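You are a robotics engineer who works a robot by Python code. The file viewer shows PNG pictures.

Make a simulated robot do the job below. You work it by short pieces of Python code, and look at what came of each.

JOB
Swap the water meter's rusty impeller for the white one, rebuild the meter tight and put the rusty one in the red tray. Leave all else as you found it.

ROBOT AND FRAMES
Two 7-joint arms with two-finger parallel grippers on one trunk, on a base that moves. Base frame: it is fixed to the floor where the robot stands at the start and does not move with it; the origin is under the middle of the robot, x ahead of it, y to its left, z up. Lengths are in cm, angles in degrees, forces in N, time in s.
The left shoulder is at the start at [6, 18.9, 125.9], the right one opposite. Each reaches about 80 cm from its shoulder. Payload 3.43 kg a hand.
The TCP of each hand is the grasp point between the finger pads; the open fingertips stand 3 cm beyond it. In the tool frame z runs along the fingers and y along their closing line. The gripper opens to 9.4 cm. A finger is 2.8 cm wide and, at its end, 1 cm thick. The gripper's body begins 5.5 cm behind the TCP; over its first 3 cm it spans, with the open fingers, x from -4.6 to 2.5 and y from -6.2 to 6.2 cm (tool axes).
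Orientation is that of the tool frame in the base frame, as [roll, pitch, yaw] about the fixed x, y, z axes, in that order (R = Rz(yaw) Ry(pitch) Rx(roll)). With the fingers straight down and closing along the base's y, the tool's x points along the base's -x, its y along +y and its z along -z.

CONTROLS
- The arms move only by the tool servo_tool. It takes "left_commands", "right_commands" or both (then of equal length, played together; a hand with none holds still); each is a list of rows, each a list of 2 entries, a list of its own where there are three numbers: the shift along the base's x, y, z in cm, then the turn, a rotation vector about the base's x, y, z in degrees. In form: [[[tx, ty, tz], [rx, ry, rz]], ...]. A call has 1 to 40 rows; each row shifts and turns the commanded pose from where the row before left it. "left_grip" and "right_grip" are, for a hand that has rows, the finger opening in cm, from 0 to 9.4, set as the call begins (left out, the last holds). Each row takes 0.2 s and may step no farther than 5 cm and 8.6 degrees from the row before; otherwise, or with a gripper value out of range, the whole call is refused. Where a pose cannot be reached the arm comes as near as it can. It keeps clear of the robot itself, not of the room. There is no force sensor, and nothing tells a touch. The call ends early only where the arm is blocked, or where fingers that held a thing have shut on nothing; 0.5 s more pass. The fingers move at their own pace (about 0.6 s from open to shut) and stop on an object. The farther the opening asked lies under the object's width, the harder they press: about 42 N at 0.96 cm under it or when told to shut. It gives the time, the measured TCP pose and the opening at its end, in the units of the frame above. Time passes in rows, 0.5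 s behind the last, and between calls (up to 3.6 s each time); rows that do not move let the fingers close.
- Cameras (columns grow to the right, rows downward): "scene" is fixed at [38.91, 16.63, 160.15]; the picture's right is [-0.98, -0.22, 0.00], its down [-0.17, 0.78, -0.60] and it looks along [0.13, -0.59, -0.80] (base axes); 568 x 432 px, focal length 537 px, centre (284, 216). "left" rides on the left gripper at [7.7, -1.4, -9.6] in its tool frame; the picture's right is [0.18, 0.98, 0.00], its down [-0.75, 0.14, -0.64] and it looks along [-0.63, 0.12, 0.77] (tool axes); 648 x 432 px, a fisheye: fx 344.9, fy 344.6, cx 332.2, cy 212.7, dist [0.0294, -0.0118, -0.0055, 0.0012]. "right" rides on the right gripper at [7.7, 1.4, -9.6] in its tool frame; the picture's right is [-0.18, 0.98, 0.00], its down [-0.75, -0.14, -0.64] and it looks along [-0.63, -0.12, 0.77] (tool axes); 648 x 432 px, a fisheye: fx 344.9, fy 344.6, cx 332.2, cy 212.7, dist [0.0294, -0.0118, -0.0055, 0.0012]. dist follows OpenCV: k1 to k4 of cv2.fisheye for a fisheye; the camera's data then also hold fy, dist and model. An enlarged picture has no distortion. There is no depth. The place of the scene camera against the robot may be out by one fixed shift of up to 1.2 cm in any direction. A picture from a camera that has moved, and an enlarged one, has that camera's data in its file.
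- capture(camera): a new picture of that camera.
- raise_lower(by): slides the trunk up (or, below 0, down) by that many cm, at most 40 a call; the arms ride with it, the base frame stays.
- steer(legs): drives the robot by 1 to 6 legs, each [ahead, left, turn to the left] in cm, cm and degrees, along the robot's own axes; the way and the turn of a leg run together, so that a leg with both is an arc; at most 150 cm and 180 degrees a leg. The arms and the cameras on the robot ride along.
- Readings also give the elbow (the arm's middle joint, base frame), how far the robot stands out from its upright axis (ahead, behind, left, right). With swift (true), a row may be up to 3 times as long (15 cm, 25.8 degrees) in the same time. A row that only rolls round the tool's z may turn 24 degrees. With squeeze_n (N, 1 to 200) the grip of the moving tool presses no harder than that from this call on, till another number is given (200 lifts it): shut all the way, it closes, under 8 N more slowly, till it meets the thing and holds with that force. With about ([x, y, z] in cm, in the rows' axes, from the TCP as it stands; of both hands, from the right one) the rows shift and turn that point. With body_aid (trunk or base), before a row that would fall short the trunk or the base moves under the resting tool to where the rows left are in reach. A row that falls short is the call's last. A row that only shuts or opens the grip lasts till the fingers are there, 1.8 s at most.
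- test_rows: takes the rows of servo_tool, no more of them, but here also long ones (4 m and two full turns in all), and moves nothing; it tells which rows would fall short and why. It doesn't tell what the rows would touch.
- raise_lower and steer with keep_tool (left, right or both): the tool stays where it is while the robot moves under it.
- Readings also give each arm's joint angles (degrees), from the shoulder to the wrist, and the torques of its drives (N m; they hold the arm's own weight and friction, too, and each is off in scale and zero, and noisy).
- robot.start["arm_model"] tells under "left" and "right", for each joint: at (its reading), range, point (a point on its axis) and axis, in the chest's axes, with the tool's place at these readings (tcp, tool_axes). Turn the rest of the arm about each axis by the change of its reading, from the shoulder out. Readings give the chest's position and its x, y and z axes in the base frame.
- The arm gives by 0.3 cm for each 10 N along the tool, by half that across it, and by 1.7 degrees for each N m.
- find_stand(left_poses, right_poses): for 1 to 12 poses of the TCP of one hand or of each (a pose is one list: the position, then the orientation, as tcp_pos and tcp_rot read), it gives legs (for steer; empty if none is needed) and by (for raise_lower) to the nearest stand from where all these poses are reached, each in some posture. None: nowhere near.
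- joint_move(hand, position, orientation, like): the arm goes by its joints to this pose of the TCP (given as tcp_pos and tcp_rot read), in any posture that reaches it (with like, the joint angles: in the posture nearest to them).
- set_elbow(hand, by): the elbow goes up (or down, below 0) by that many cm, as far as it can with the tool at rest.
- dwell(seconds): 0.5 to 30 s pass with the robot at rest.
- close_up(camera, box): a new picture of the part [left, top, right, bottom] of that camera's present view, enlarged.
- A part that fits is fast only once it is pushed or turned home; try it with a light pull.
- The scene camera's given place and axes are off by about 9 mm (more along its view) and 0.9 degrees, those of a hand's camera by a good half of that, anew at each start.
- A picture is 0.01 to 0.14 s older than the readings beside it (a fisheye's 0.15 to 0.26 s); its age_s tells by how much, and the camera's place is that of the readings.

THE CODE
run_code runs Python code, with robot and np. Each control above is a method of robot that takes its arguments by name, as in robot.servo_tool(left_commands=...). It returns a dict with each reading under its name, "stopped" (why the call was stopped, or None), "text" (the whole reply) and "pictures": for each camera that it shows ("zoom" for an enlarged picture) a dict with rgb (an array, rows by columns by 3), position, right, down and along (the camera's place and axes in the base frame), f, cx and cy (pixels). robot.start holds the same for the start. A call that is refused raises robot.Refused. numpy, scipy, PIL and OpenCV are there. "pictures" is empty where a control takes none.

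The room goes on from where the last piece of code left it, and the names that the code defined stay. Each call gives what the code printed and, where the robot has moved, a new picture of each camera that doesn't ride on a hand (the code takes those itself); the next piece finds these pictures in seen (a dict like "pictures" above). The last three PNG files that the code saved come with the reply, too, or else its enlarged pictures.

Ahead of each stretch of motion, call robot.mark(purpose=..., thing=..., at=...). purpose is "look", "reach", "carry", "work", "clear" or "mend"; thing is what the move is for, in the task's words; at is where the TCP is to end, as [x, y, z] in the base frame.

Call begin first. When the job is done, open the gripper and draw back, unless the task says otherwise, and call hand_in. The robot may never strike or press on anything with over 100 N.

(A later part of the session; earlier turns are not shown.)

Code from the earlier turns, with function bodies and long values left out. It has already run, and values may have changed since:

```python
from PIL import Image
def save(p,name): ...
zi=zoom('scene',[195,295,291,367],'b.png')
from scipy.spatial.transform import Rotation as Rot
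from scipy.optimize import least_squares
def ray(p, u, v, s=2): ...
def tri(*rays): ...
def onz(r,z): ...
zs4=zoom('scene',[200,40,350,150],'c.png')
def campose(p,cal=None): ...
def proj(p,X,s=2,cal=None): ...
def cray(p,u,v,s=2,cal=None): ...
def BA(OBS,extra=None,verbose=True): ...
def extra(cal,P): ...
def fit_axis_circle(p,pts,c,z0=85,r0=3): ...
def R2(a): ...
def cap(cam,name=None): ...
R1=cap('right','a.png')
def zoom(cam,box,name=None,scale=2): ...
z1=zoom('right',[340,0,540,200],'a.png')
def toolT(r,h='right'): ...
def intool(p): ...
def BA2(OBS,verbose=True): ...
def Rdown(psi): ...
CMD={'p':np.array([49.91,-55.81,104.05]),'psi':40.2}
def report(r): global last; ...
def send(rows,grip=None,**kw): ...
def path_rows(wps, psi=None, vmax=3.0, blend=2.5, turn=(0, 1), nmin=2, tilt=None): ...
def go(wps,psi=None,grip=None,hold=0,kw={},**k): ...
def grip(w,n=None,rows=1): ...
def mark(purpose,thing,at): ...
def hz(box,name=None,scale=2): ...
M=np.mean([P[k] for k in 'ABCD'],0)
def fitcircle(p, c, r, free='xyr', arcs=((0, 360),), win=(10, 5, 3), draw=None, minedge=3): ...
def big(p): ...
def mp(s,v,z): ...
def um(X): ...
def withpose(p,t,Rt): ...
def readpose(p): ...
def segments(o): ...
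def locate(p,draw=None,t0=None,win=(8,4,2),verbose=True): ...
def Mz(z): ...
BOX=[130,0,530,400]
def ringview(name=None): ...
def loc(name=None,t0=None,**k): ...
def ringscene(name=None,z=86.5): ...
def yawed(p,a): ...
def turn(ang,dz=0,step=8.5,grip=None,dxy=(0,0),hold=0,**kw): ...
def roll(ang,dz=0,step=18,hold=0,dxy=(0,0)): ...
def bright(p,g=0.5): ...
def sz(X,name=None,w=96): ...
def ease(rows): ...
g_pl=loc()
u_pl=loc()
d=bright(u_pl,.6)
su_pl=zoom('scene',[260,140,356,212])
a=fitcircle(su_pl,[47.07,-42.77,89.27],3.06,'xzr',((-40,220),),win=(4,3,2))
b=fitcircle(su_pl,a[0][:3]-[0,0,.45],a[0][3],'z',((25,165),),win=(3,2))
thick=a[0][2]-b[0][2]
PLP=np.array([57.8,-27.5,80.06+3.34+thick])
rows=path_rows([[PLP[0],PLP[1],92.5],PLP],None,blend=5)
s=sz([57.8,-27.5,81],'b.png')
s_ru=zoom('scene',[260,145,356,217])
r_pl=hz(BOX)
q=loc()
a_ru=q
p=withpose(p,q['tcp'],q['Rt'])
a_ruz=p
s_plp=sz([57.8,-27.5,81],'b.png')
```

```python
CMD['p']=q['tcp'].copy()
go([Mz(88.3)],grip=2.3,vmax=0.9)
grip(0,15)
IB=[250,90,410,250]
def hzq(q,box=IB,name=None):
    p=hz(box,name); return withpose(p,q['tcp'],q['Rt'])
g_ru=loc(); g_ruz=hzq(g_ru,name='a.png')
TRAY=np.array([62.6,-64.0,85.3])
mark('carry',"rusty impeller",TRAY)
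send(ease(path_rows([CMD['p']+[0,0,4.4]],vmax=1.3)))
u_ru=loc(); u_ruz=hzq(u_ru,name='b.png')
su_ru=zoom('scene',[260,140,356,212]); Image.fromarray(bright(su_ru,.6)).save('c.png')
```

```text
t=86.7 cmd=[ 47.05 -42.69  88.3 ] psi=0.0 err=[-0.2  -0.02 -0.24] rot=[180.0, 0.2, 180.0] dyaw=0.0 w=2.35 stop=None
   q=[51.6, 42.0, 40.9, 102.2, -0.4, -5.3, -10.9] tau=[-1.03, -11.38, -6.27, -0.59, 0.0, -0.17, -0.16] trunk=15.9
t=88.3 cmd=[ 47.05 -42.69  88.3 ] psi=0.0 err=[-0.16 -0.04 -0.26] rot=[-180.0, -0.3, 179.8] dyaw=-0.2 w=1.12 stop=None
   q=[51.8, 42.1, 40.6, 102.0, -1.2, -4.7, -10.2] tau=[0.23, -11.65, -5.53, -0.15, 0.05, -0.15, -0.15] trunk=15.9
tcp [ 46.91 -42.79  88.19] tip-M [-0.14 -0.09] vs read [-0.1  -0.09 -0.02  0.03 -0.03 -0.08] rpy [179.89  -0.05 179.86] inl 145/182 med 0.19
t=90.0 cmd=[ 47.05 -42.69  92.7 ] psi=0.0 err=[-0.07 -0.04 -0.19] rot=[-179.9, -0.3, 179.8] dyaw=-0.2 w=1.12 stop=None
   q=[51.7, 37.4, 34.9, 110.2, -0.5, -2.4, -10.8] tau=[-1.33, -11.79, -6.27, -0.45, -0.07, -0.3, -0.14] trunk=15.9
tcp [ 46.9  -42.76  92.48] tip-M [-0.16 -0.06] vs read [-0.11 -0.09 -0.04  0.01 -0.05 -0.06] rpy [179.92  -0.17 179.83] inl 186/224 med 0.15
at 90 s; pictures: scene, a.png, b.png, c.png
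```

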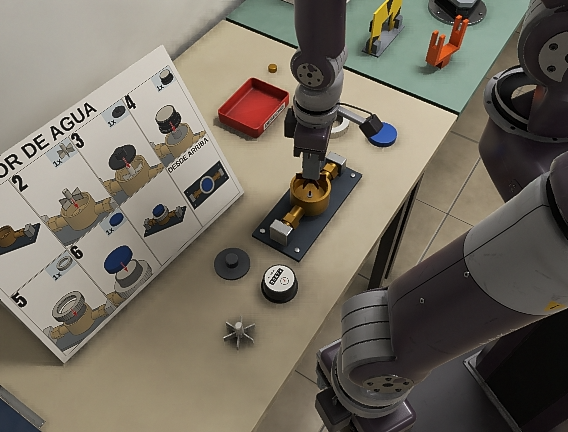

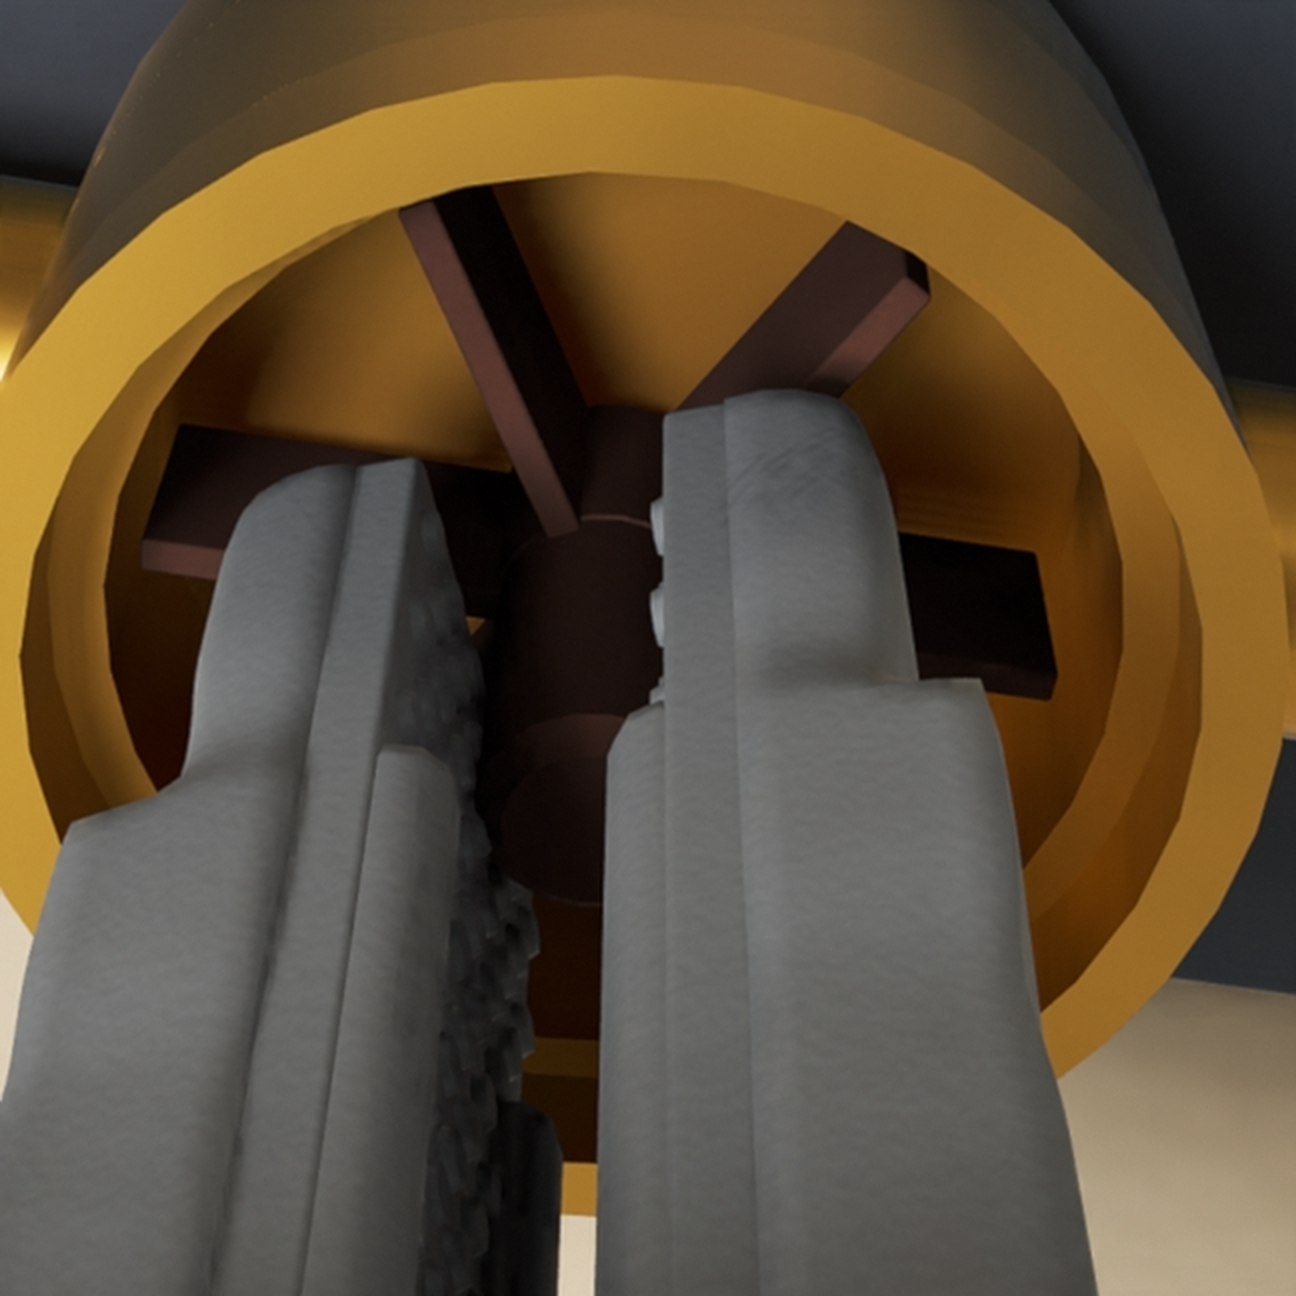

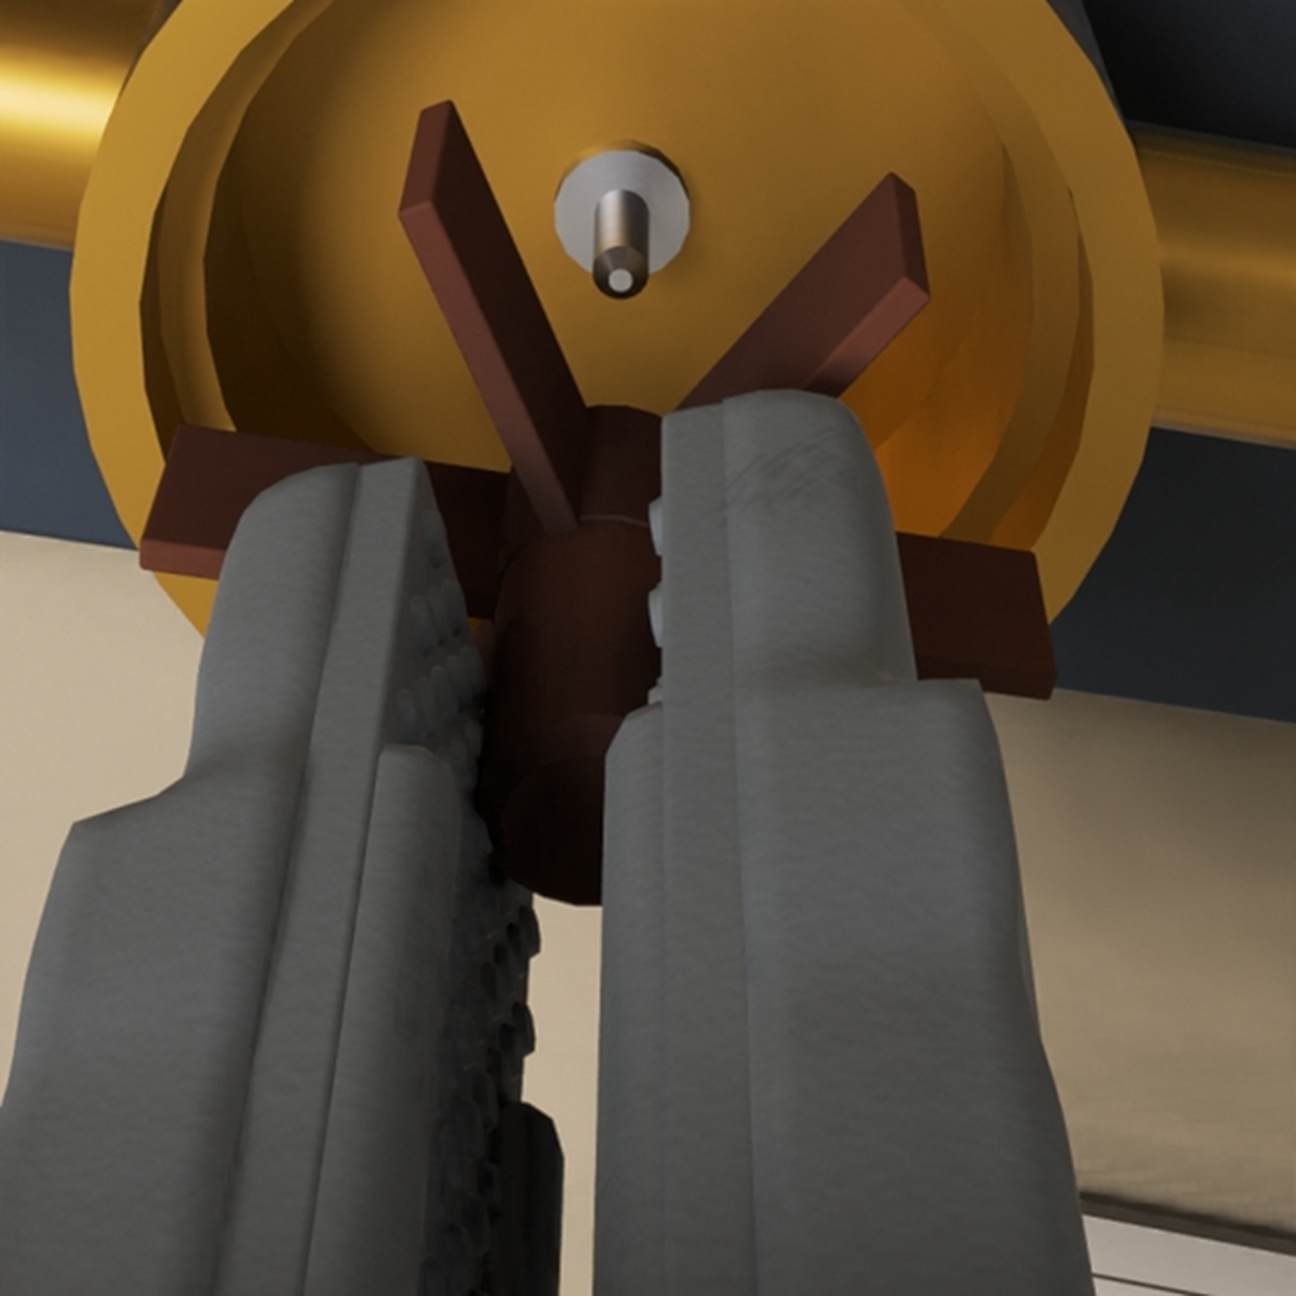

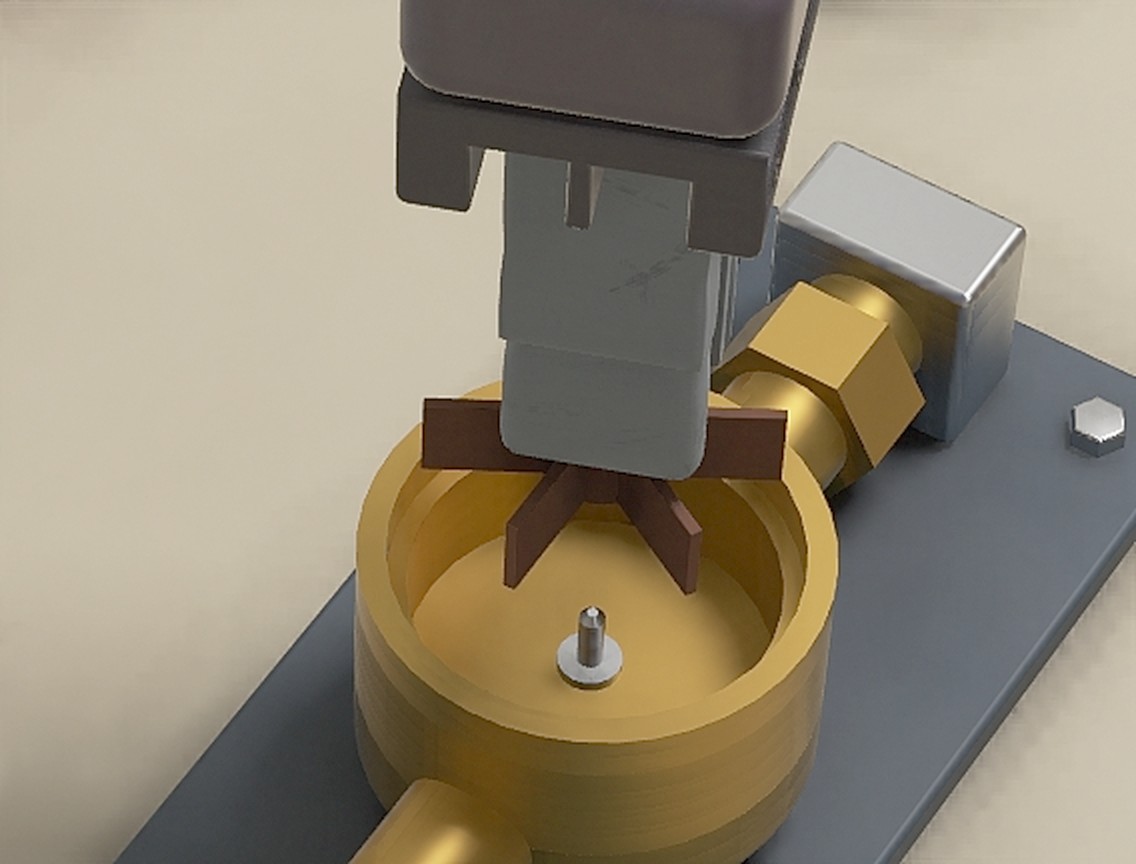

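```python
PIN,e=tri(cray(su_ru,592.5,612),cray(u_ruz,620.5,280)); print('pin tip',PIN,e)
print('washer',tri(cray(su_ru,589.5,658),cray(u_ruz,622,214)))
for a,b in (((785,415),(418,208)),((783,479),(436,106)),((694,531),(917,288)),((690,592),(902,181)),((513,527),(1052,683)),((510,587),(1035,552))):
    X,e=tri(cray(su_ru,*a),cray(u_ruz,*b)); print(X,u_ru['Rt'].T@(X-u_ru['tcp']),e)
R1r=withpose(R1,*[locate(z1,verbose=False)[k] for k in ('tcp','Rt')])
TC=[tri(cray(zs4,*a),cray(R1r,*b)) for a,b in (((397,300),(256,247)),((673,413),(347,125)),((427,692),(532,290)),((137,555),(431,380)))]
for t in TC: print(t)
print((TC[0][0]+TC[2][0])/2)
```

```text
pin tip [ 47.04 -42.69  84.36] [0.0, 0.0]
washer (array([ 47.05, -42.7 ,  83.22]), [0.01, 0.01])
[ 44.46 -43.18  89.04] [ 2.43 -0.44  3.45] [0.06, 0.06]
[ 44.42 -43.16  87.65] [ 2.47 -0.42  4.83] [0.01, 0.01]
[ 45.35 -40.75  89.07] [1.55 2.   3.41] [0.06, 0.06]
[ 45.33 -40.73  87.71] [1.56 2.02 4.77] [0.05, 0.05]
[ 47.9  -40.29  89.04] [-1.01  2.46  3.44] [0.05, 0.05]
[ 47.87 -40.25  87.68] [-0.98  2.51  4.8 ] [0.08, 0.08]
(array([ 65.09, -71.66,  82.74]), [0.06, 0.06])
(array([ 56.37, -68.43,  83.07]), [0.05, 0.05])
(array([ 60.52, -56.8 ,  82.9 ]), [0.0, 0.0])
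(array([ 69.09, -59.84,  82.79]), [0.35, 0.35])
[ 62.8  -64.23  82.82]
at 90 s; pictures: none, as the robot has not moved
```

```python
CMD['p']=u_ru['tcp']+[0.05,0.02,0.04]
TRAY=np.array([62.8,-64.2,85.25])
rows=path_rows([[TRAY[0],TRAY[1],92.5],TRAY],None,blend=3.5)
t=robot.test_rows(right_commands=[[t.tolist(),w.tolist()] for t,w in rows])['text']; print(t)
assert 'every row' in t
mark('carry',"rusty impeller",TRAY)
send(rows)
p=hz(BOX,'a.png'); print(readpose(p)[0])
s_tr0=sz([62.8,-64.2,82],'b.png')
s_empty=zoom('scene',[260,145,356,217],'c.png')
```

```text
every row is in reach
t=93.1 cmd=[ 62.8  -64.2   85.25] psi=0.0 err=[-0.06 -0.15  0.02] rot=[-180.0, 0.0, 179.9] dyaw=-0.1 w=1.13 stop=None
   q=[72.1, 79.7, 11.2, 50.6, 0.0, 38.3, -31.9] tau=[-0.62, -16.94, -8.97, -3.96, -0.05, -0.39, -0.18] trunk=15.9
[ 62.71 -64.15  85.38]
at 93 s; pictures: scene, a.png, b.png, c.png
```

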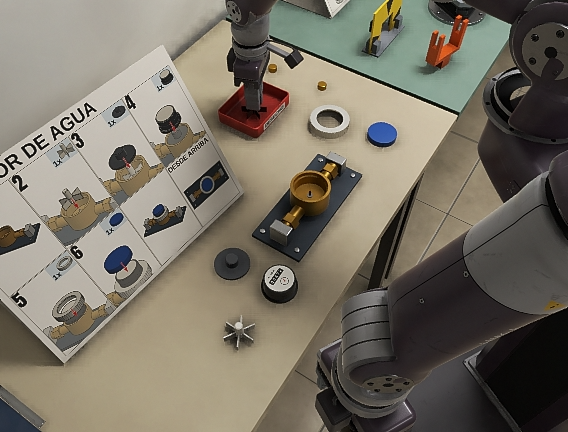

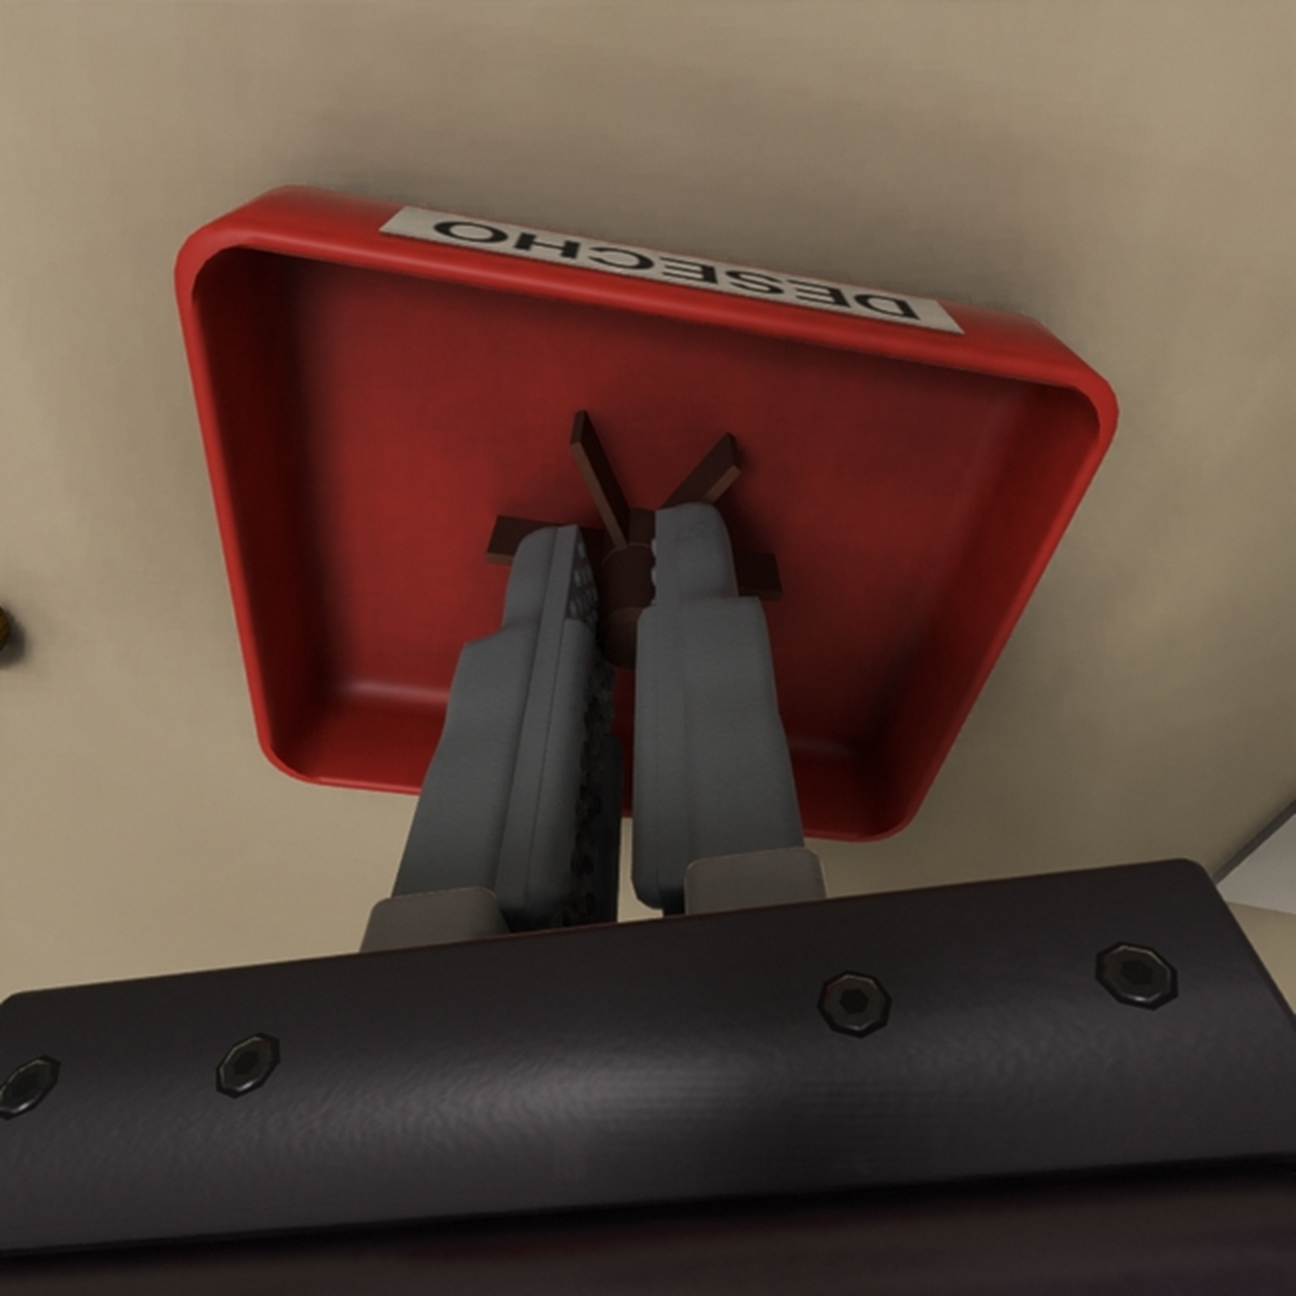

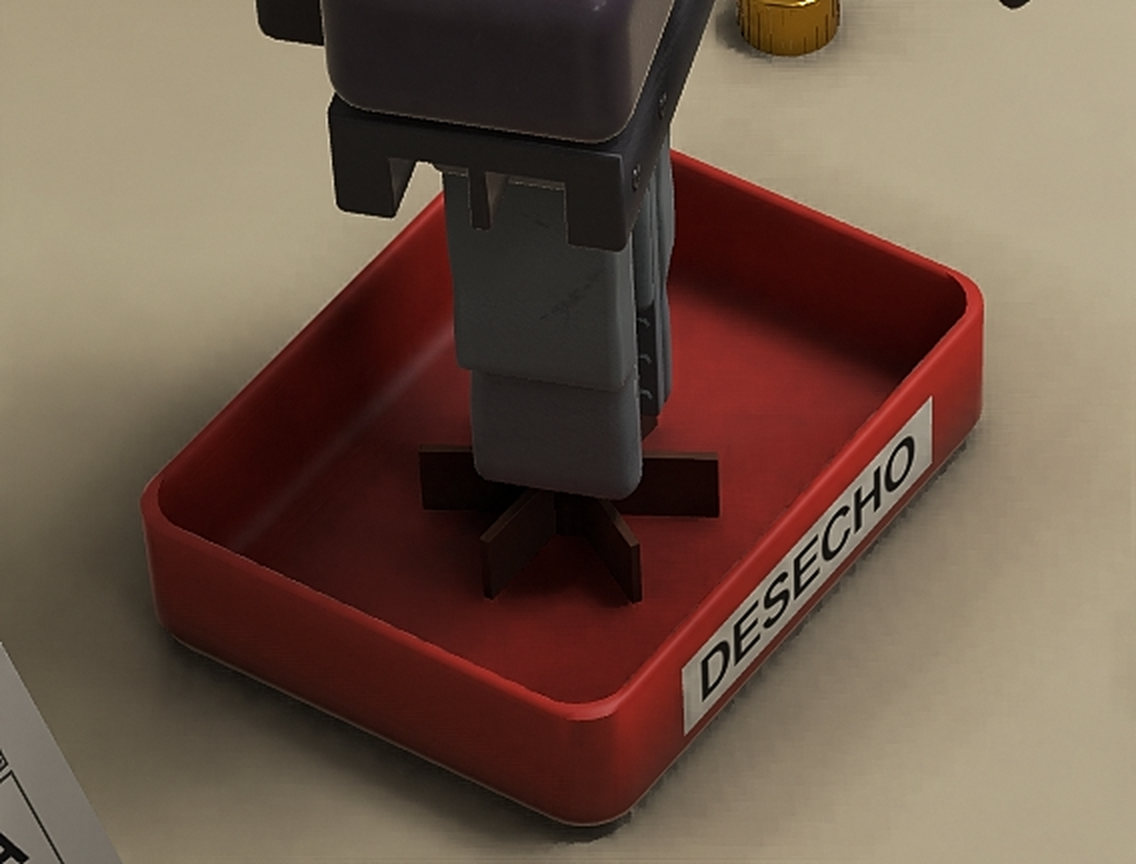

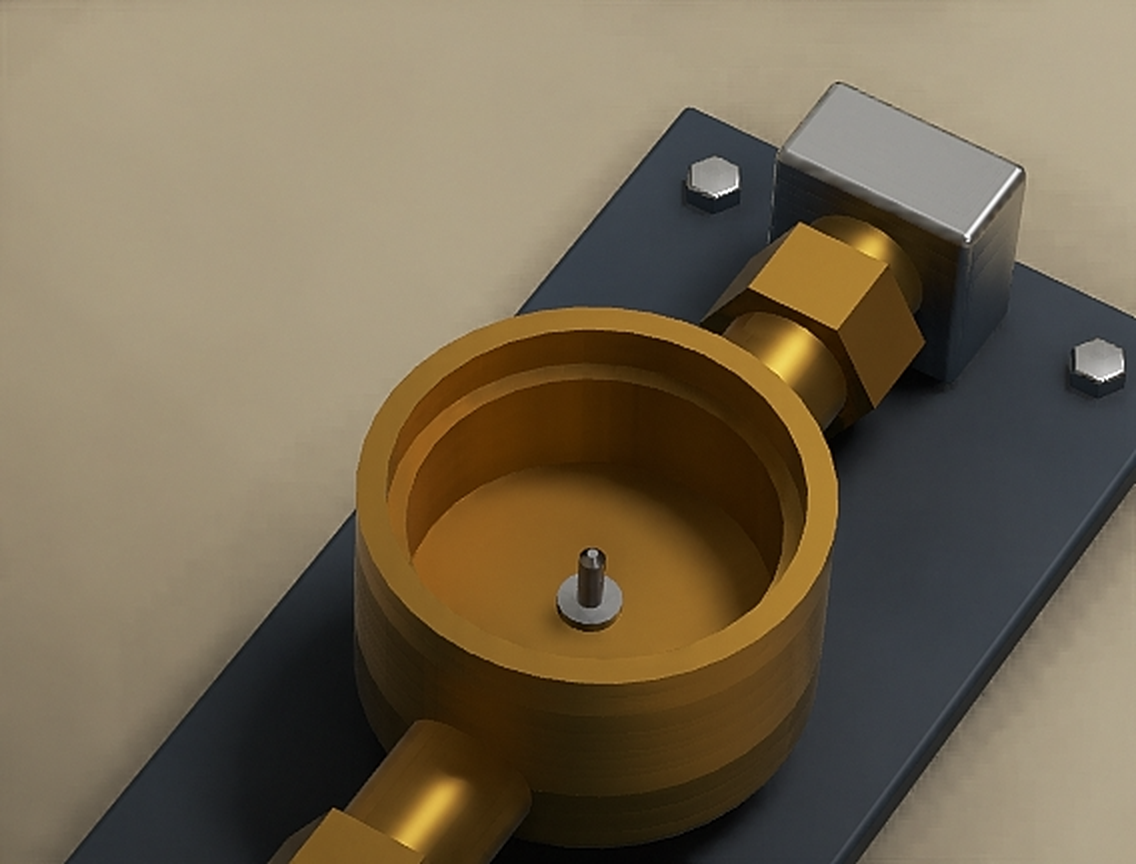

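```python
mark('clear',"rusty impeller",[62.8,-64.2,90])
grip(2.8)
W=np.array([52.96,-15.56,85.0])
rows=ease(path_rows([[62.8,-64.2,92.5],[55,-45,93.5],[W[0],W[1],92],[W[0],W[1],87.6]],None,blend=4,vmax=4.2))
t=robot.test_rows(right_commands=[[t.tolist(),w.tolist()] for t,w in rows])['text']; print(t)
assert 'every row' in t
mark('reach',"white impeller",W)
send(rows)
a_w=hz([250,70,410,230],'a.png'); print(readpose(a_w)[0])
s_tr1=sz([62.8,-64.2,82],'b.png')
```

```text
t=93.6 cmd=[ 62.8  -64.2   85.25] psi=0.0 err=[ 0.01 -0.13 -0.17] rot=[-179.9, 0.0, 179.9] dyaw=-0.1 w=2.85 stop=None
   q=[72.0, 79.9, 11.1, 50.5, -0.1, 38.3, -31.7] tau=[-0.97, -18.1, -9.83, -4.17, 0.05, -0.33, -0.18] trunk=15.9
every row is in reach
t=97.7 cmd=[ 52.96 -15.56  87.6 ] psi=0.0 err=[-0.03  0.11 -0.08] rot=[-179.9, 0.0, 179.9] dyaw=-0.1 w=2.85 stop=None
   q=[7.2, 54.6, 29.4, 80.0, -0.4, 15.9, 33.4] tau=[-1.11, -14.72, -7.82, -2.28, 0.11, -0.37, -0.2] trunk=15.9
[ 53.03 -15.49  87.56]
at 98 s; pictures: scene, a.png, b.png
```

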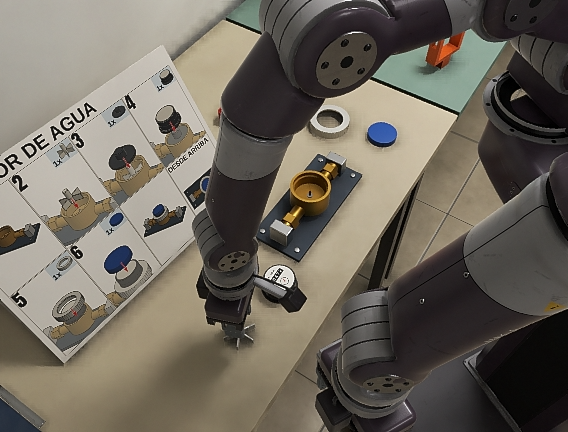

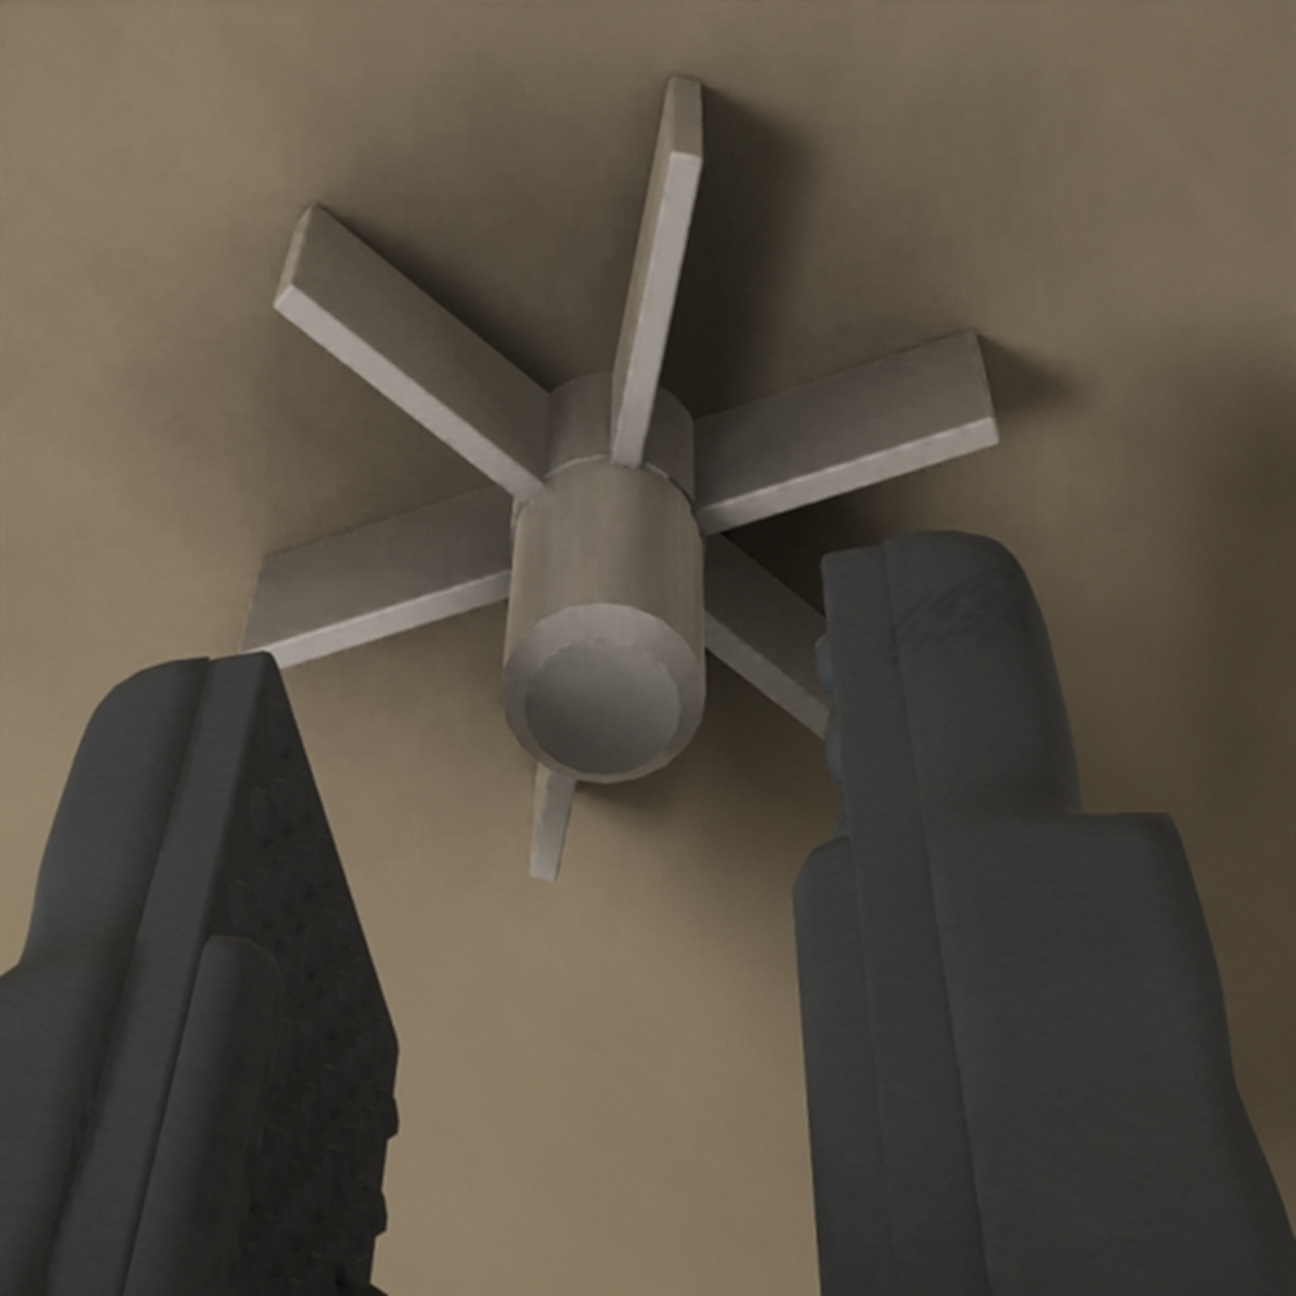

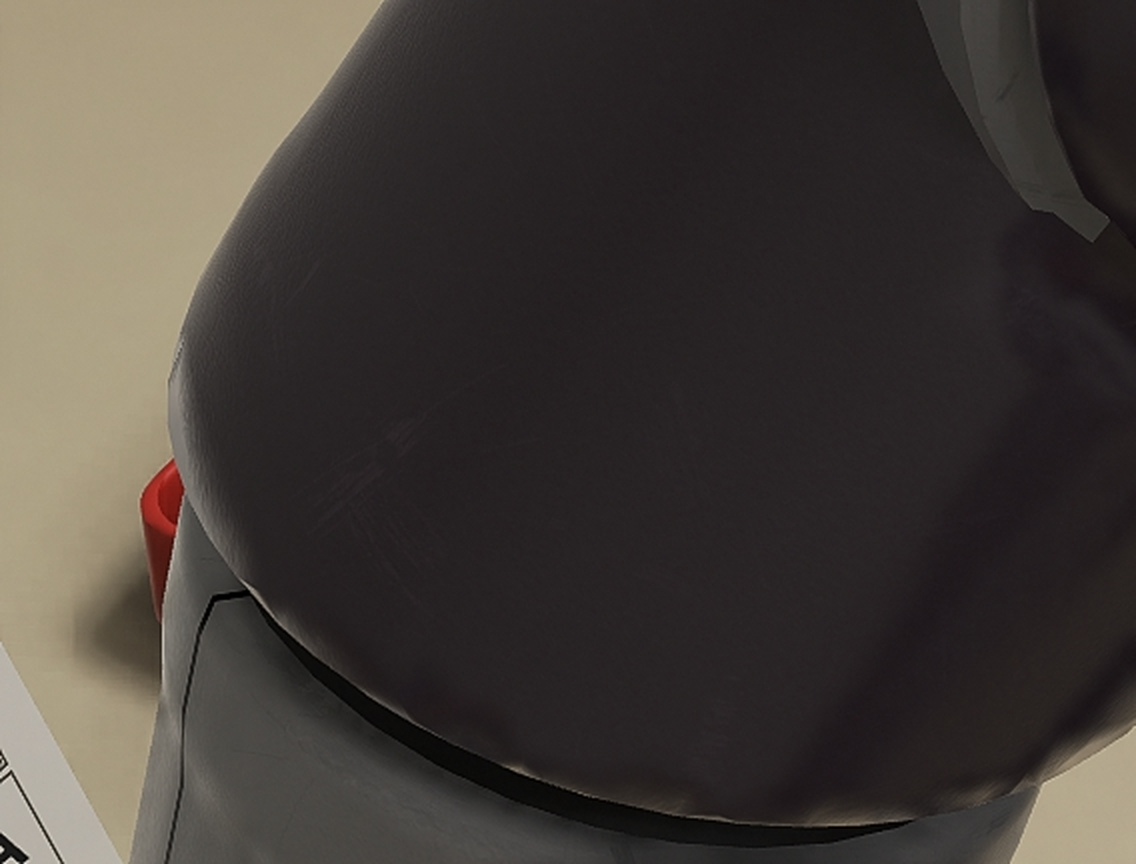

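```python
def fitimp(p,tops,bots=(),stem=None,z0=6,R=2.6,tilt=False):
    # tool frame; returns centre of the vane-top plane
    pt=intool(p)
    a0=[np.arctan2(*onz(cray(pt,*u),z0)[1::-1]) for u in tops]; b0=[np.arctan2(*onz(cray(pt,*u),z0+1.39)[1::-1]) for u in bots]
    k=lambda a:round((a-a0[0])/(np.pi/3))*np.pi/3
    def f(x):
        Rr=Rot.from_rotvec([x[4],x[5],0]).as_matrix(); r=[x[4]*(1 if tilt else 1e5),x[5]*(1 if tilt else 1e5)]
        for U,A,dz in ((tops,a0,0),(bots,b0,1.39)):
            for u,a in zip(U,A): r+=list(proj(pt,x[:3]+Rr@[R*np.cos(x[3]+k(a)),R*np.sin(x[3]+k(a)),dz])-u)
        if stem: r+=list(proj(pt,x[:3]+Rr@[0,0,-2.0])-stem)
        return r
    s=least_squares(f,[0,0,z0,a0[0],0,0]); print('imp',s.x[:3],'tilt',np.degrees(s.x[4:]),'res',np.abs(s.fun).max().round(1)); return s.x
for tl in (False,True):
    x=fitimp(a_ruz,[(428,174),(864,250),(182,498),(353,826),(722,880)],stem=(583,722),tilt=tl); print('  rusty in world',a_ru['tcp']+a_ru['Rt']@x[:3])
    x=fitimp(u_ruz,[(418,208),(917,288),(141,553),(1052,683)],[(436,106),(902,181)],z0=3.5,tilt=tl)
    xw=fitimp(a_w,[(686,154),(282,296),(996,430),(543,880)],[(684,76)],stem=(602,707),tilt=tl)
```

```text
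imp [ 0.16 -0.06  5.83] tilt [0. 0.] res 2.1
  rusty in world [ 46.97 -42.67  84.79]
imp [-0.08  0.04  3.46] tilt [-0. -0.] res 2.0
imp [0.05 0.03 6.13] tilt [0. 0.] res 1.7
imp [ 0.16 -0.07  5.84] tilt [0.27 0.01] res 1.6
  rusty in world [ 46.97 -42.68  84.78]
imp [-0.08  0.04  3.46] tilt [-0.26 -0.25] res 2.2
imp [0.05 0.03 6.13] tilt [0.01 0.  ] res 1.7
at 98 s; pictures: none, as the robot has not moved
```

```python
x=fitimp(a_ruz,[(428,174),(864,250),(182,498),(353,826),(722,880)],stem=(583,722),R=2.628); print('  rusty in world',a_ru['tcp']+a_ru['Rt']@x[:3])
x=fitimp(u_ruz,[(418,208),(917,288),(141,553),(1052,683)],[(436,106),(902,181)],z0=3.5,R=2.628)
xw=fitimp(a_w,[(686,154),(282,296),(996,430),(543,880)],[(684,76)],stem=(602,707),R=2.628)
go([CMD['p']+Rdown(0).apply(xw[:3]-[0,0,3.62])],vmax=1.1)
grip(0,15)
g_w=hz(IB,'a.png')
```

```text
imp [ 0.08 -0.08  5.98] tilt [0. 0.] res 2.5
  rusty in world [ 47.04 -42.69  84.63]
imp [-0.16  0.02  3.6 ] tilt [-0. -0.] res 1.7
imp [-0.02  0.01  6.28] tilt [-0.  0.] res 2.2
t=98.9 cmd=[ 52.98 -15.55  84.94] psi=0.0 err=[ 0.05 -0.1   0.08] rot=[-179.9, 0.0, 179.9] dyaw=-0.1 w=2.85 stop=None
   q=[7.5, 59.3, 29.4, 76.5, -0.4, 14.7, 33.2] tau=[-0.71, -15.23, -7.9, -2.17, -0.02, -0.38, -0.21] trunk=15.9
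t=100.5 cmd=[ 52.98 -15.55  84.94] psi=0.0 err=[ 0.04 -0.07  0.12] rot=[-180.0, 0.0, 179.9] dyaw=-0.1 w=1.11 stop=None
   q=[7.5, 59.2, 29.5, 76.6, 0.0, 14.6, 32.9] tau=[-0.58, -15.06, -7.94, -1.83, 0.04, -0.27, -0.18] trunk=15.9
at 101 s; pictures: scene, a.png
```

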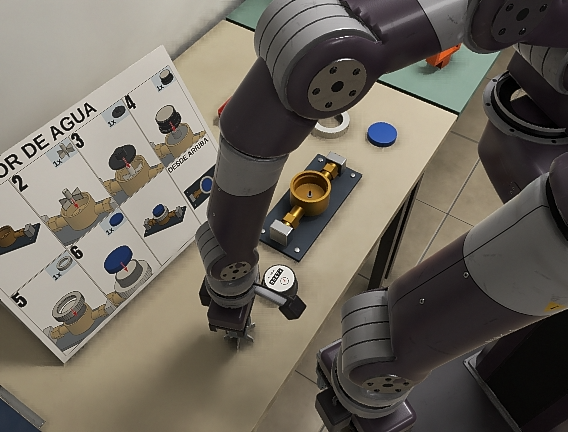

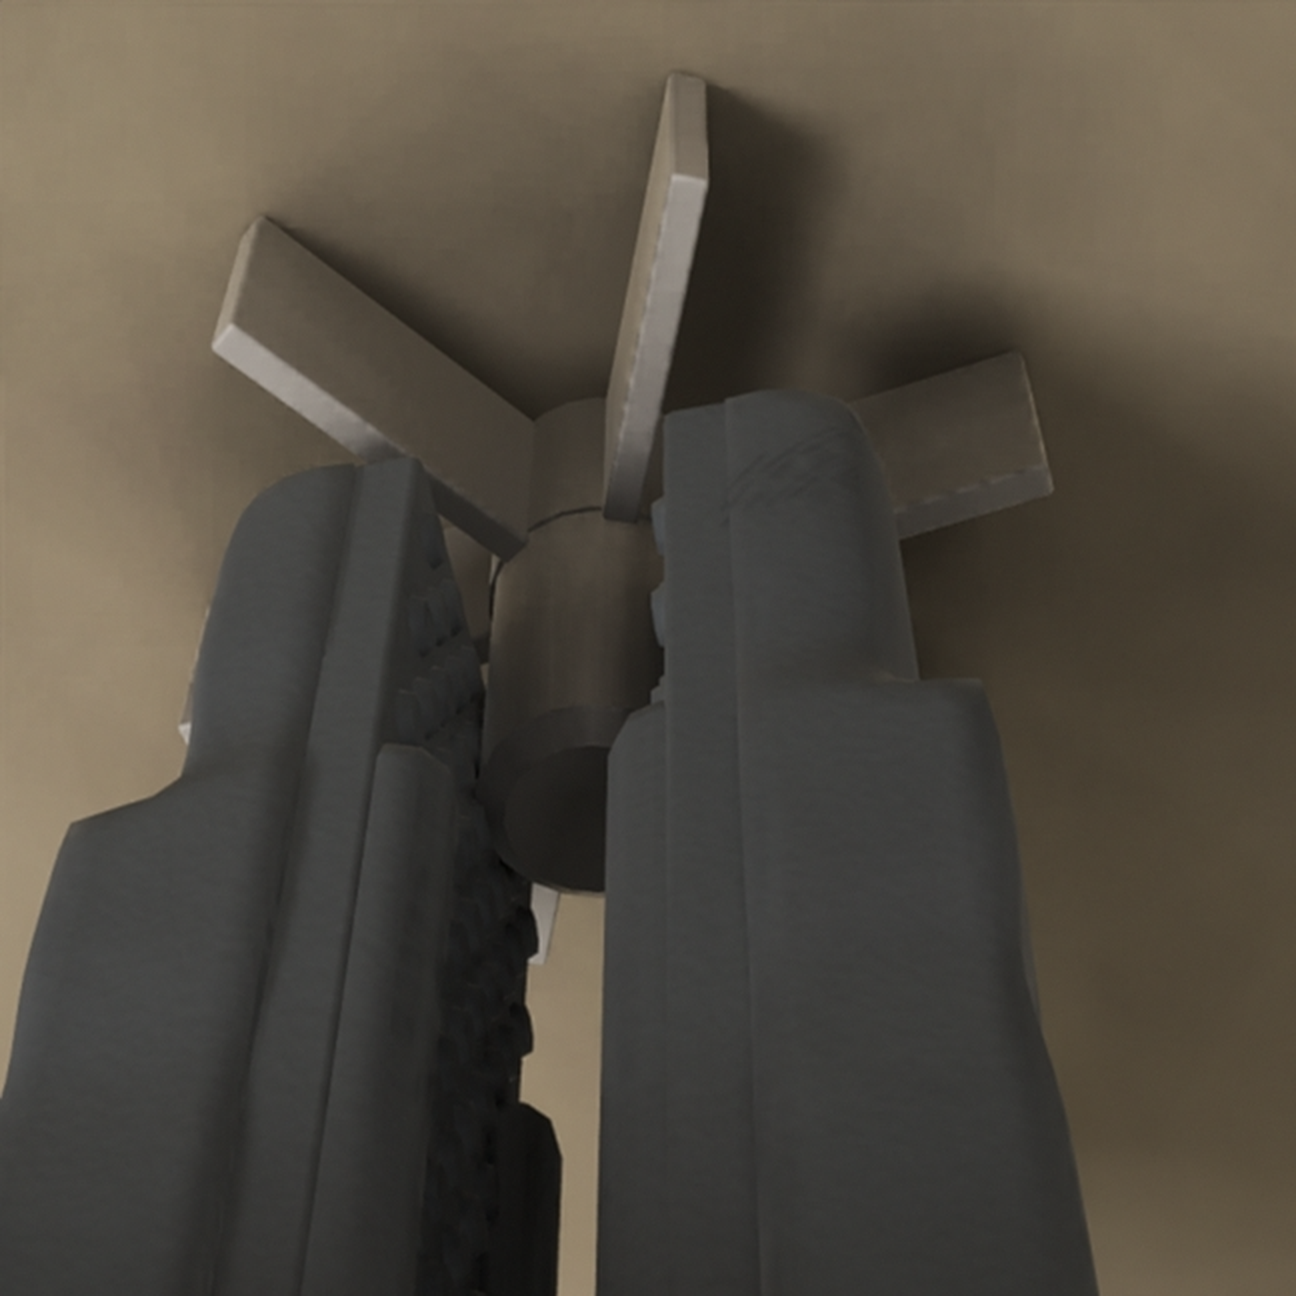

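```python
xw=fitimp(g_w,[(689,177),(222,335),(1051,479)],[(687,74),(255,222)],z0=3.6,R=2.628,tilt=True)
xw=fitimp(g_w,[(689,177),(222,335),(1051,479)],[(687,74),(255,222)],z0=3.6,R=2.628)
HUB=xw[:3]+[0,0,1.39]
off=-Rdown(0).apply(HUB)
mark('carry',"white impeller",Mz(83.23)+off)
p0=CMD['p']
send(ease(path_rows([[p0[0],p0[1],93.5],Mz(89.5)+off,Mz(86.3)+off],None,blend=3.2,vmax=3.2)))
def where(q,pt): X=q['tcp']+q['Rt']@pt; print('   part vs axis',(X-M)[:2].round(3).tolist(),'z',X[2].round(2)); return X
q=loc(); X=where(q,HUB); pz=hzq(q,name='a.png')
s=zoom('scene',[260,140,356,212],'b.png')
```

```text
imp [-0.12  0.01  3.63] tilt [-0.6   0.47] res 2.4
imp [-0.12  0.01  3.62] tilt [-0.  0.] res 2.7
t=103.9 cmd=[ 46.93 -42.7   91.31] psi=0.0 err=[ 0.13 -0.01 -0.13] rot=[-180.0, -0.1, 179.9] dyaw=-0.1 w=1.11 stop=None
   q=[51.5, 32.4, 45.7, 102.1, -7.0, -0.1, -4.2] tau=[-1.41, -11.34, -6.53, -1.41, -0.05, -0.25, -0.15] trunk=15.9
tcp [ 47.06 -42.71  91.48] tip-M [ 0.01 -0.02] vs read [ 0.    0.02  0.14  0.01 -0.05 -0.05] rpy [179.96  -0.03 179.9 ] inl 189/224 med 0.18
   part vs axis [0.127, -0.009] z 86.47
at 104 s; pictures: scene, a.png, b.png
```

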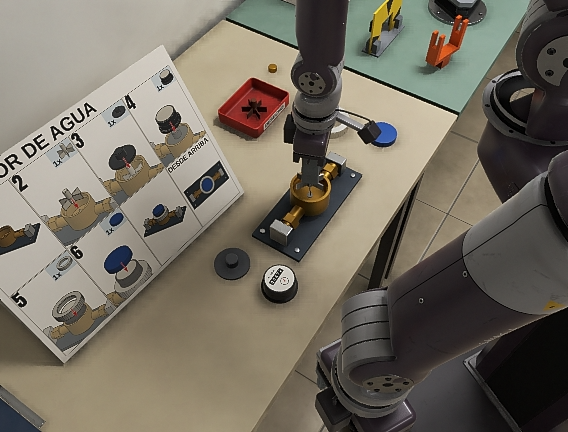

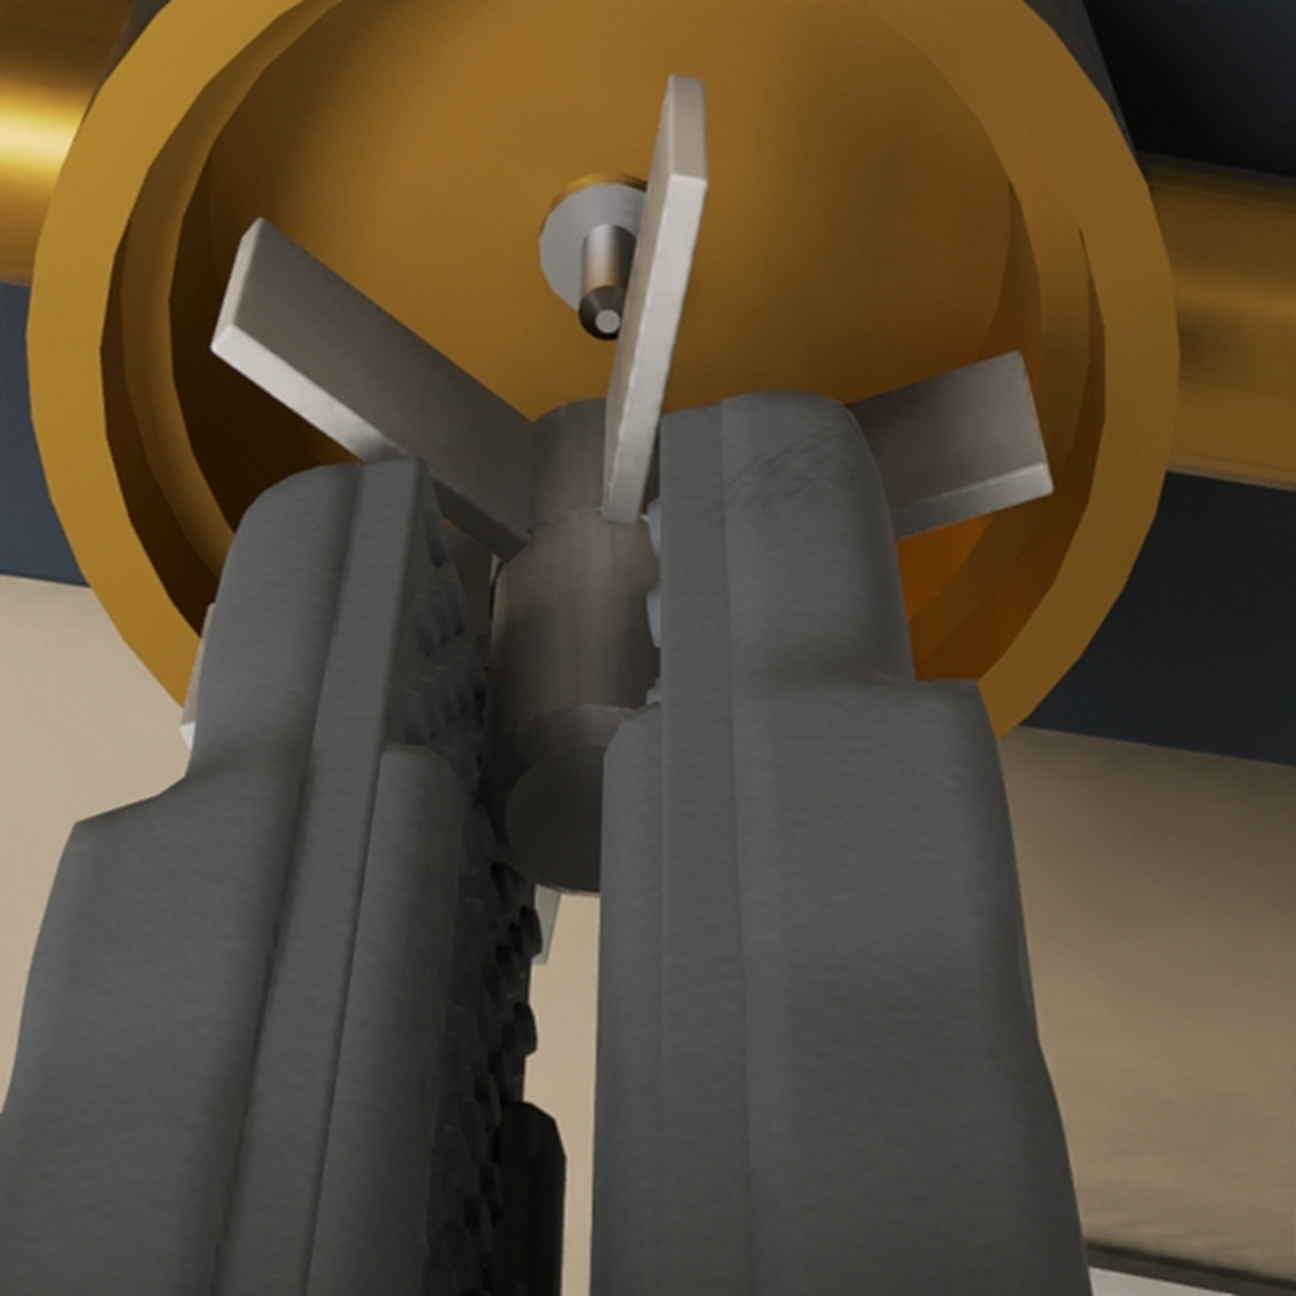

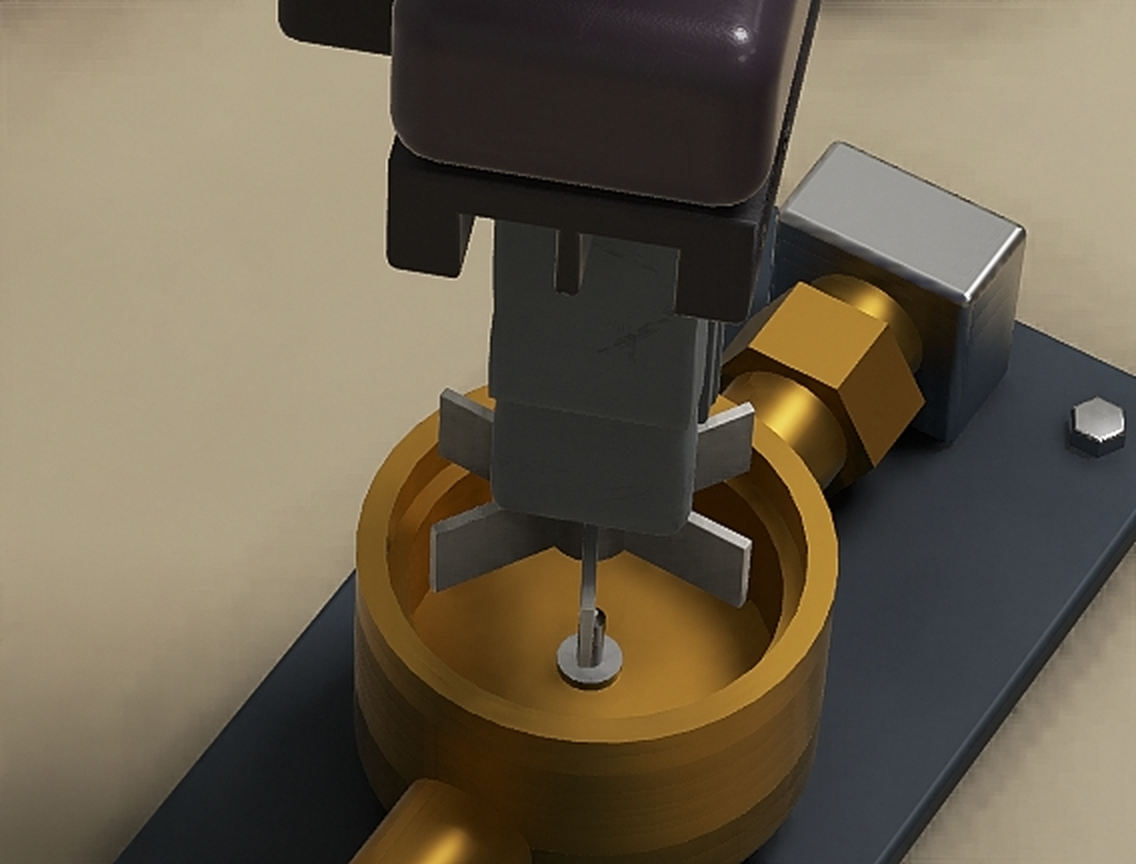

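```python
print('scene says',np.mean([onz(cray(s,*u),X[2]+1.39) for u in ((443,390),(752,405),(749,543),(433,527))],0)-M)
send(ease(path_rows([CMD['p']+Mz(84.6)-X],vmax=0.8)))
q=loc(); X=where(q,HUB); pz=hzq(q,name='a.png')
s=zoom('scene',[260,140,356,212],'b.png')
```

```text
scene says [0.11 0.05 6.66]
t=105.4 cmd=[ 46.8  -42.69  89.43] psi=0.0 err=[ 0.08  0.03 -0.04] rot=[-180.0, -0.1, 179.9] dyaw=-0.1 w=1.11 stop=None
   q=[51.4, 31.7, 52.7, 95.6, -6.2, 0.0, -4.9] tau=[-1.16, -11.37, -6.65, -0.78, 0.08, -0.33, -0.16] trunk=15.9
tcp [ 46.87 -42.74  89.56] tip-M [-0.17 -0.04] vs read [ 0.06 -0.12 -0.04  0.01 -0.02 -0.02] rpy [179.94   0.07 179.87] inl 153/182 med 0.19
   part vs axis [-0.051, -0.033] z 84.55
at 105 s; pictures: scene, a.png, b.png
```

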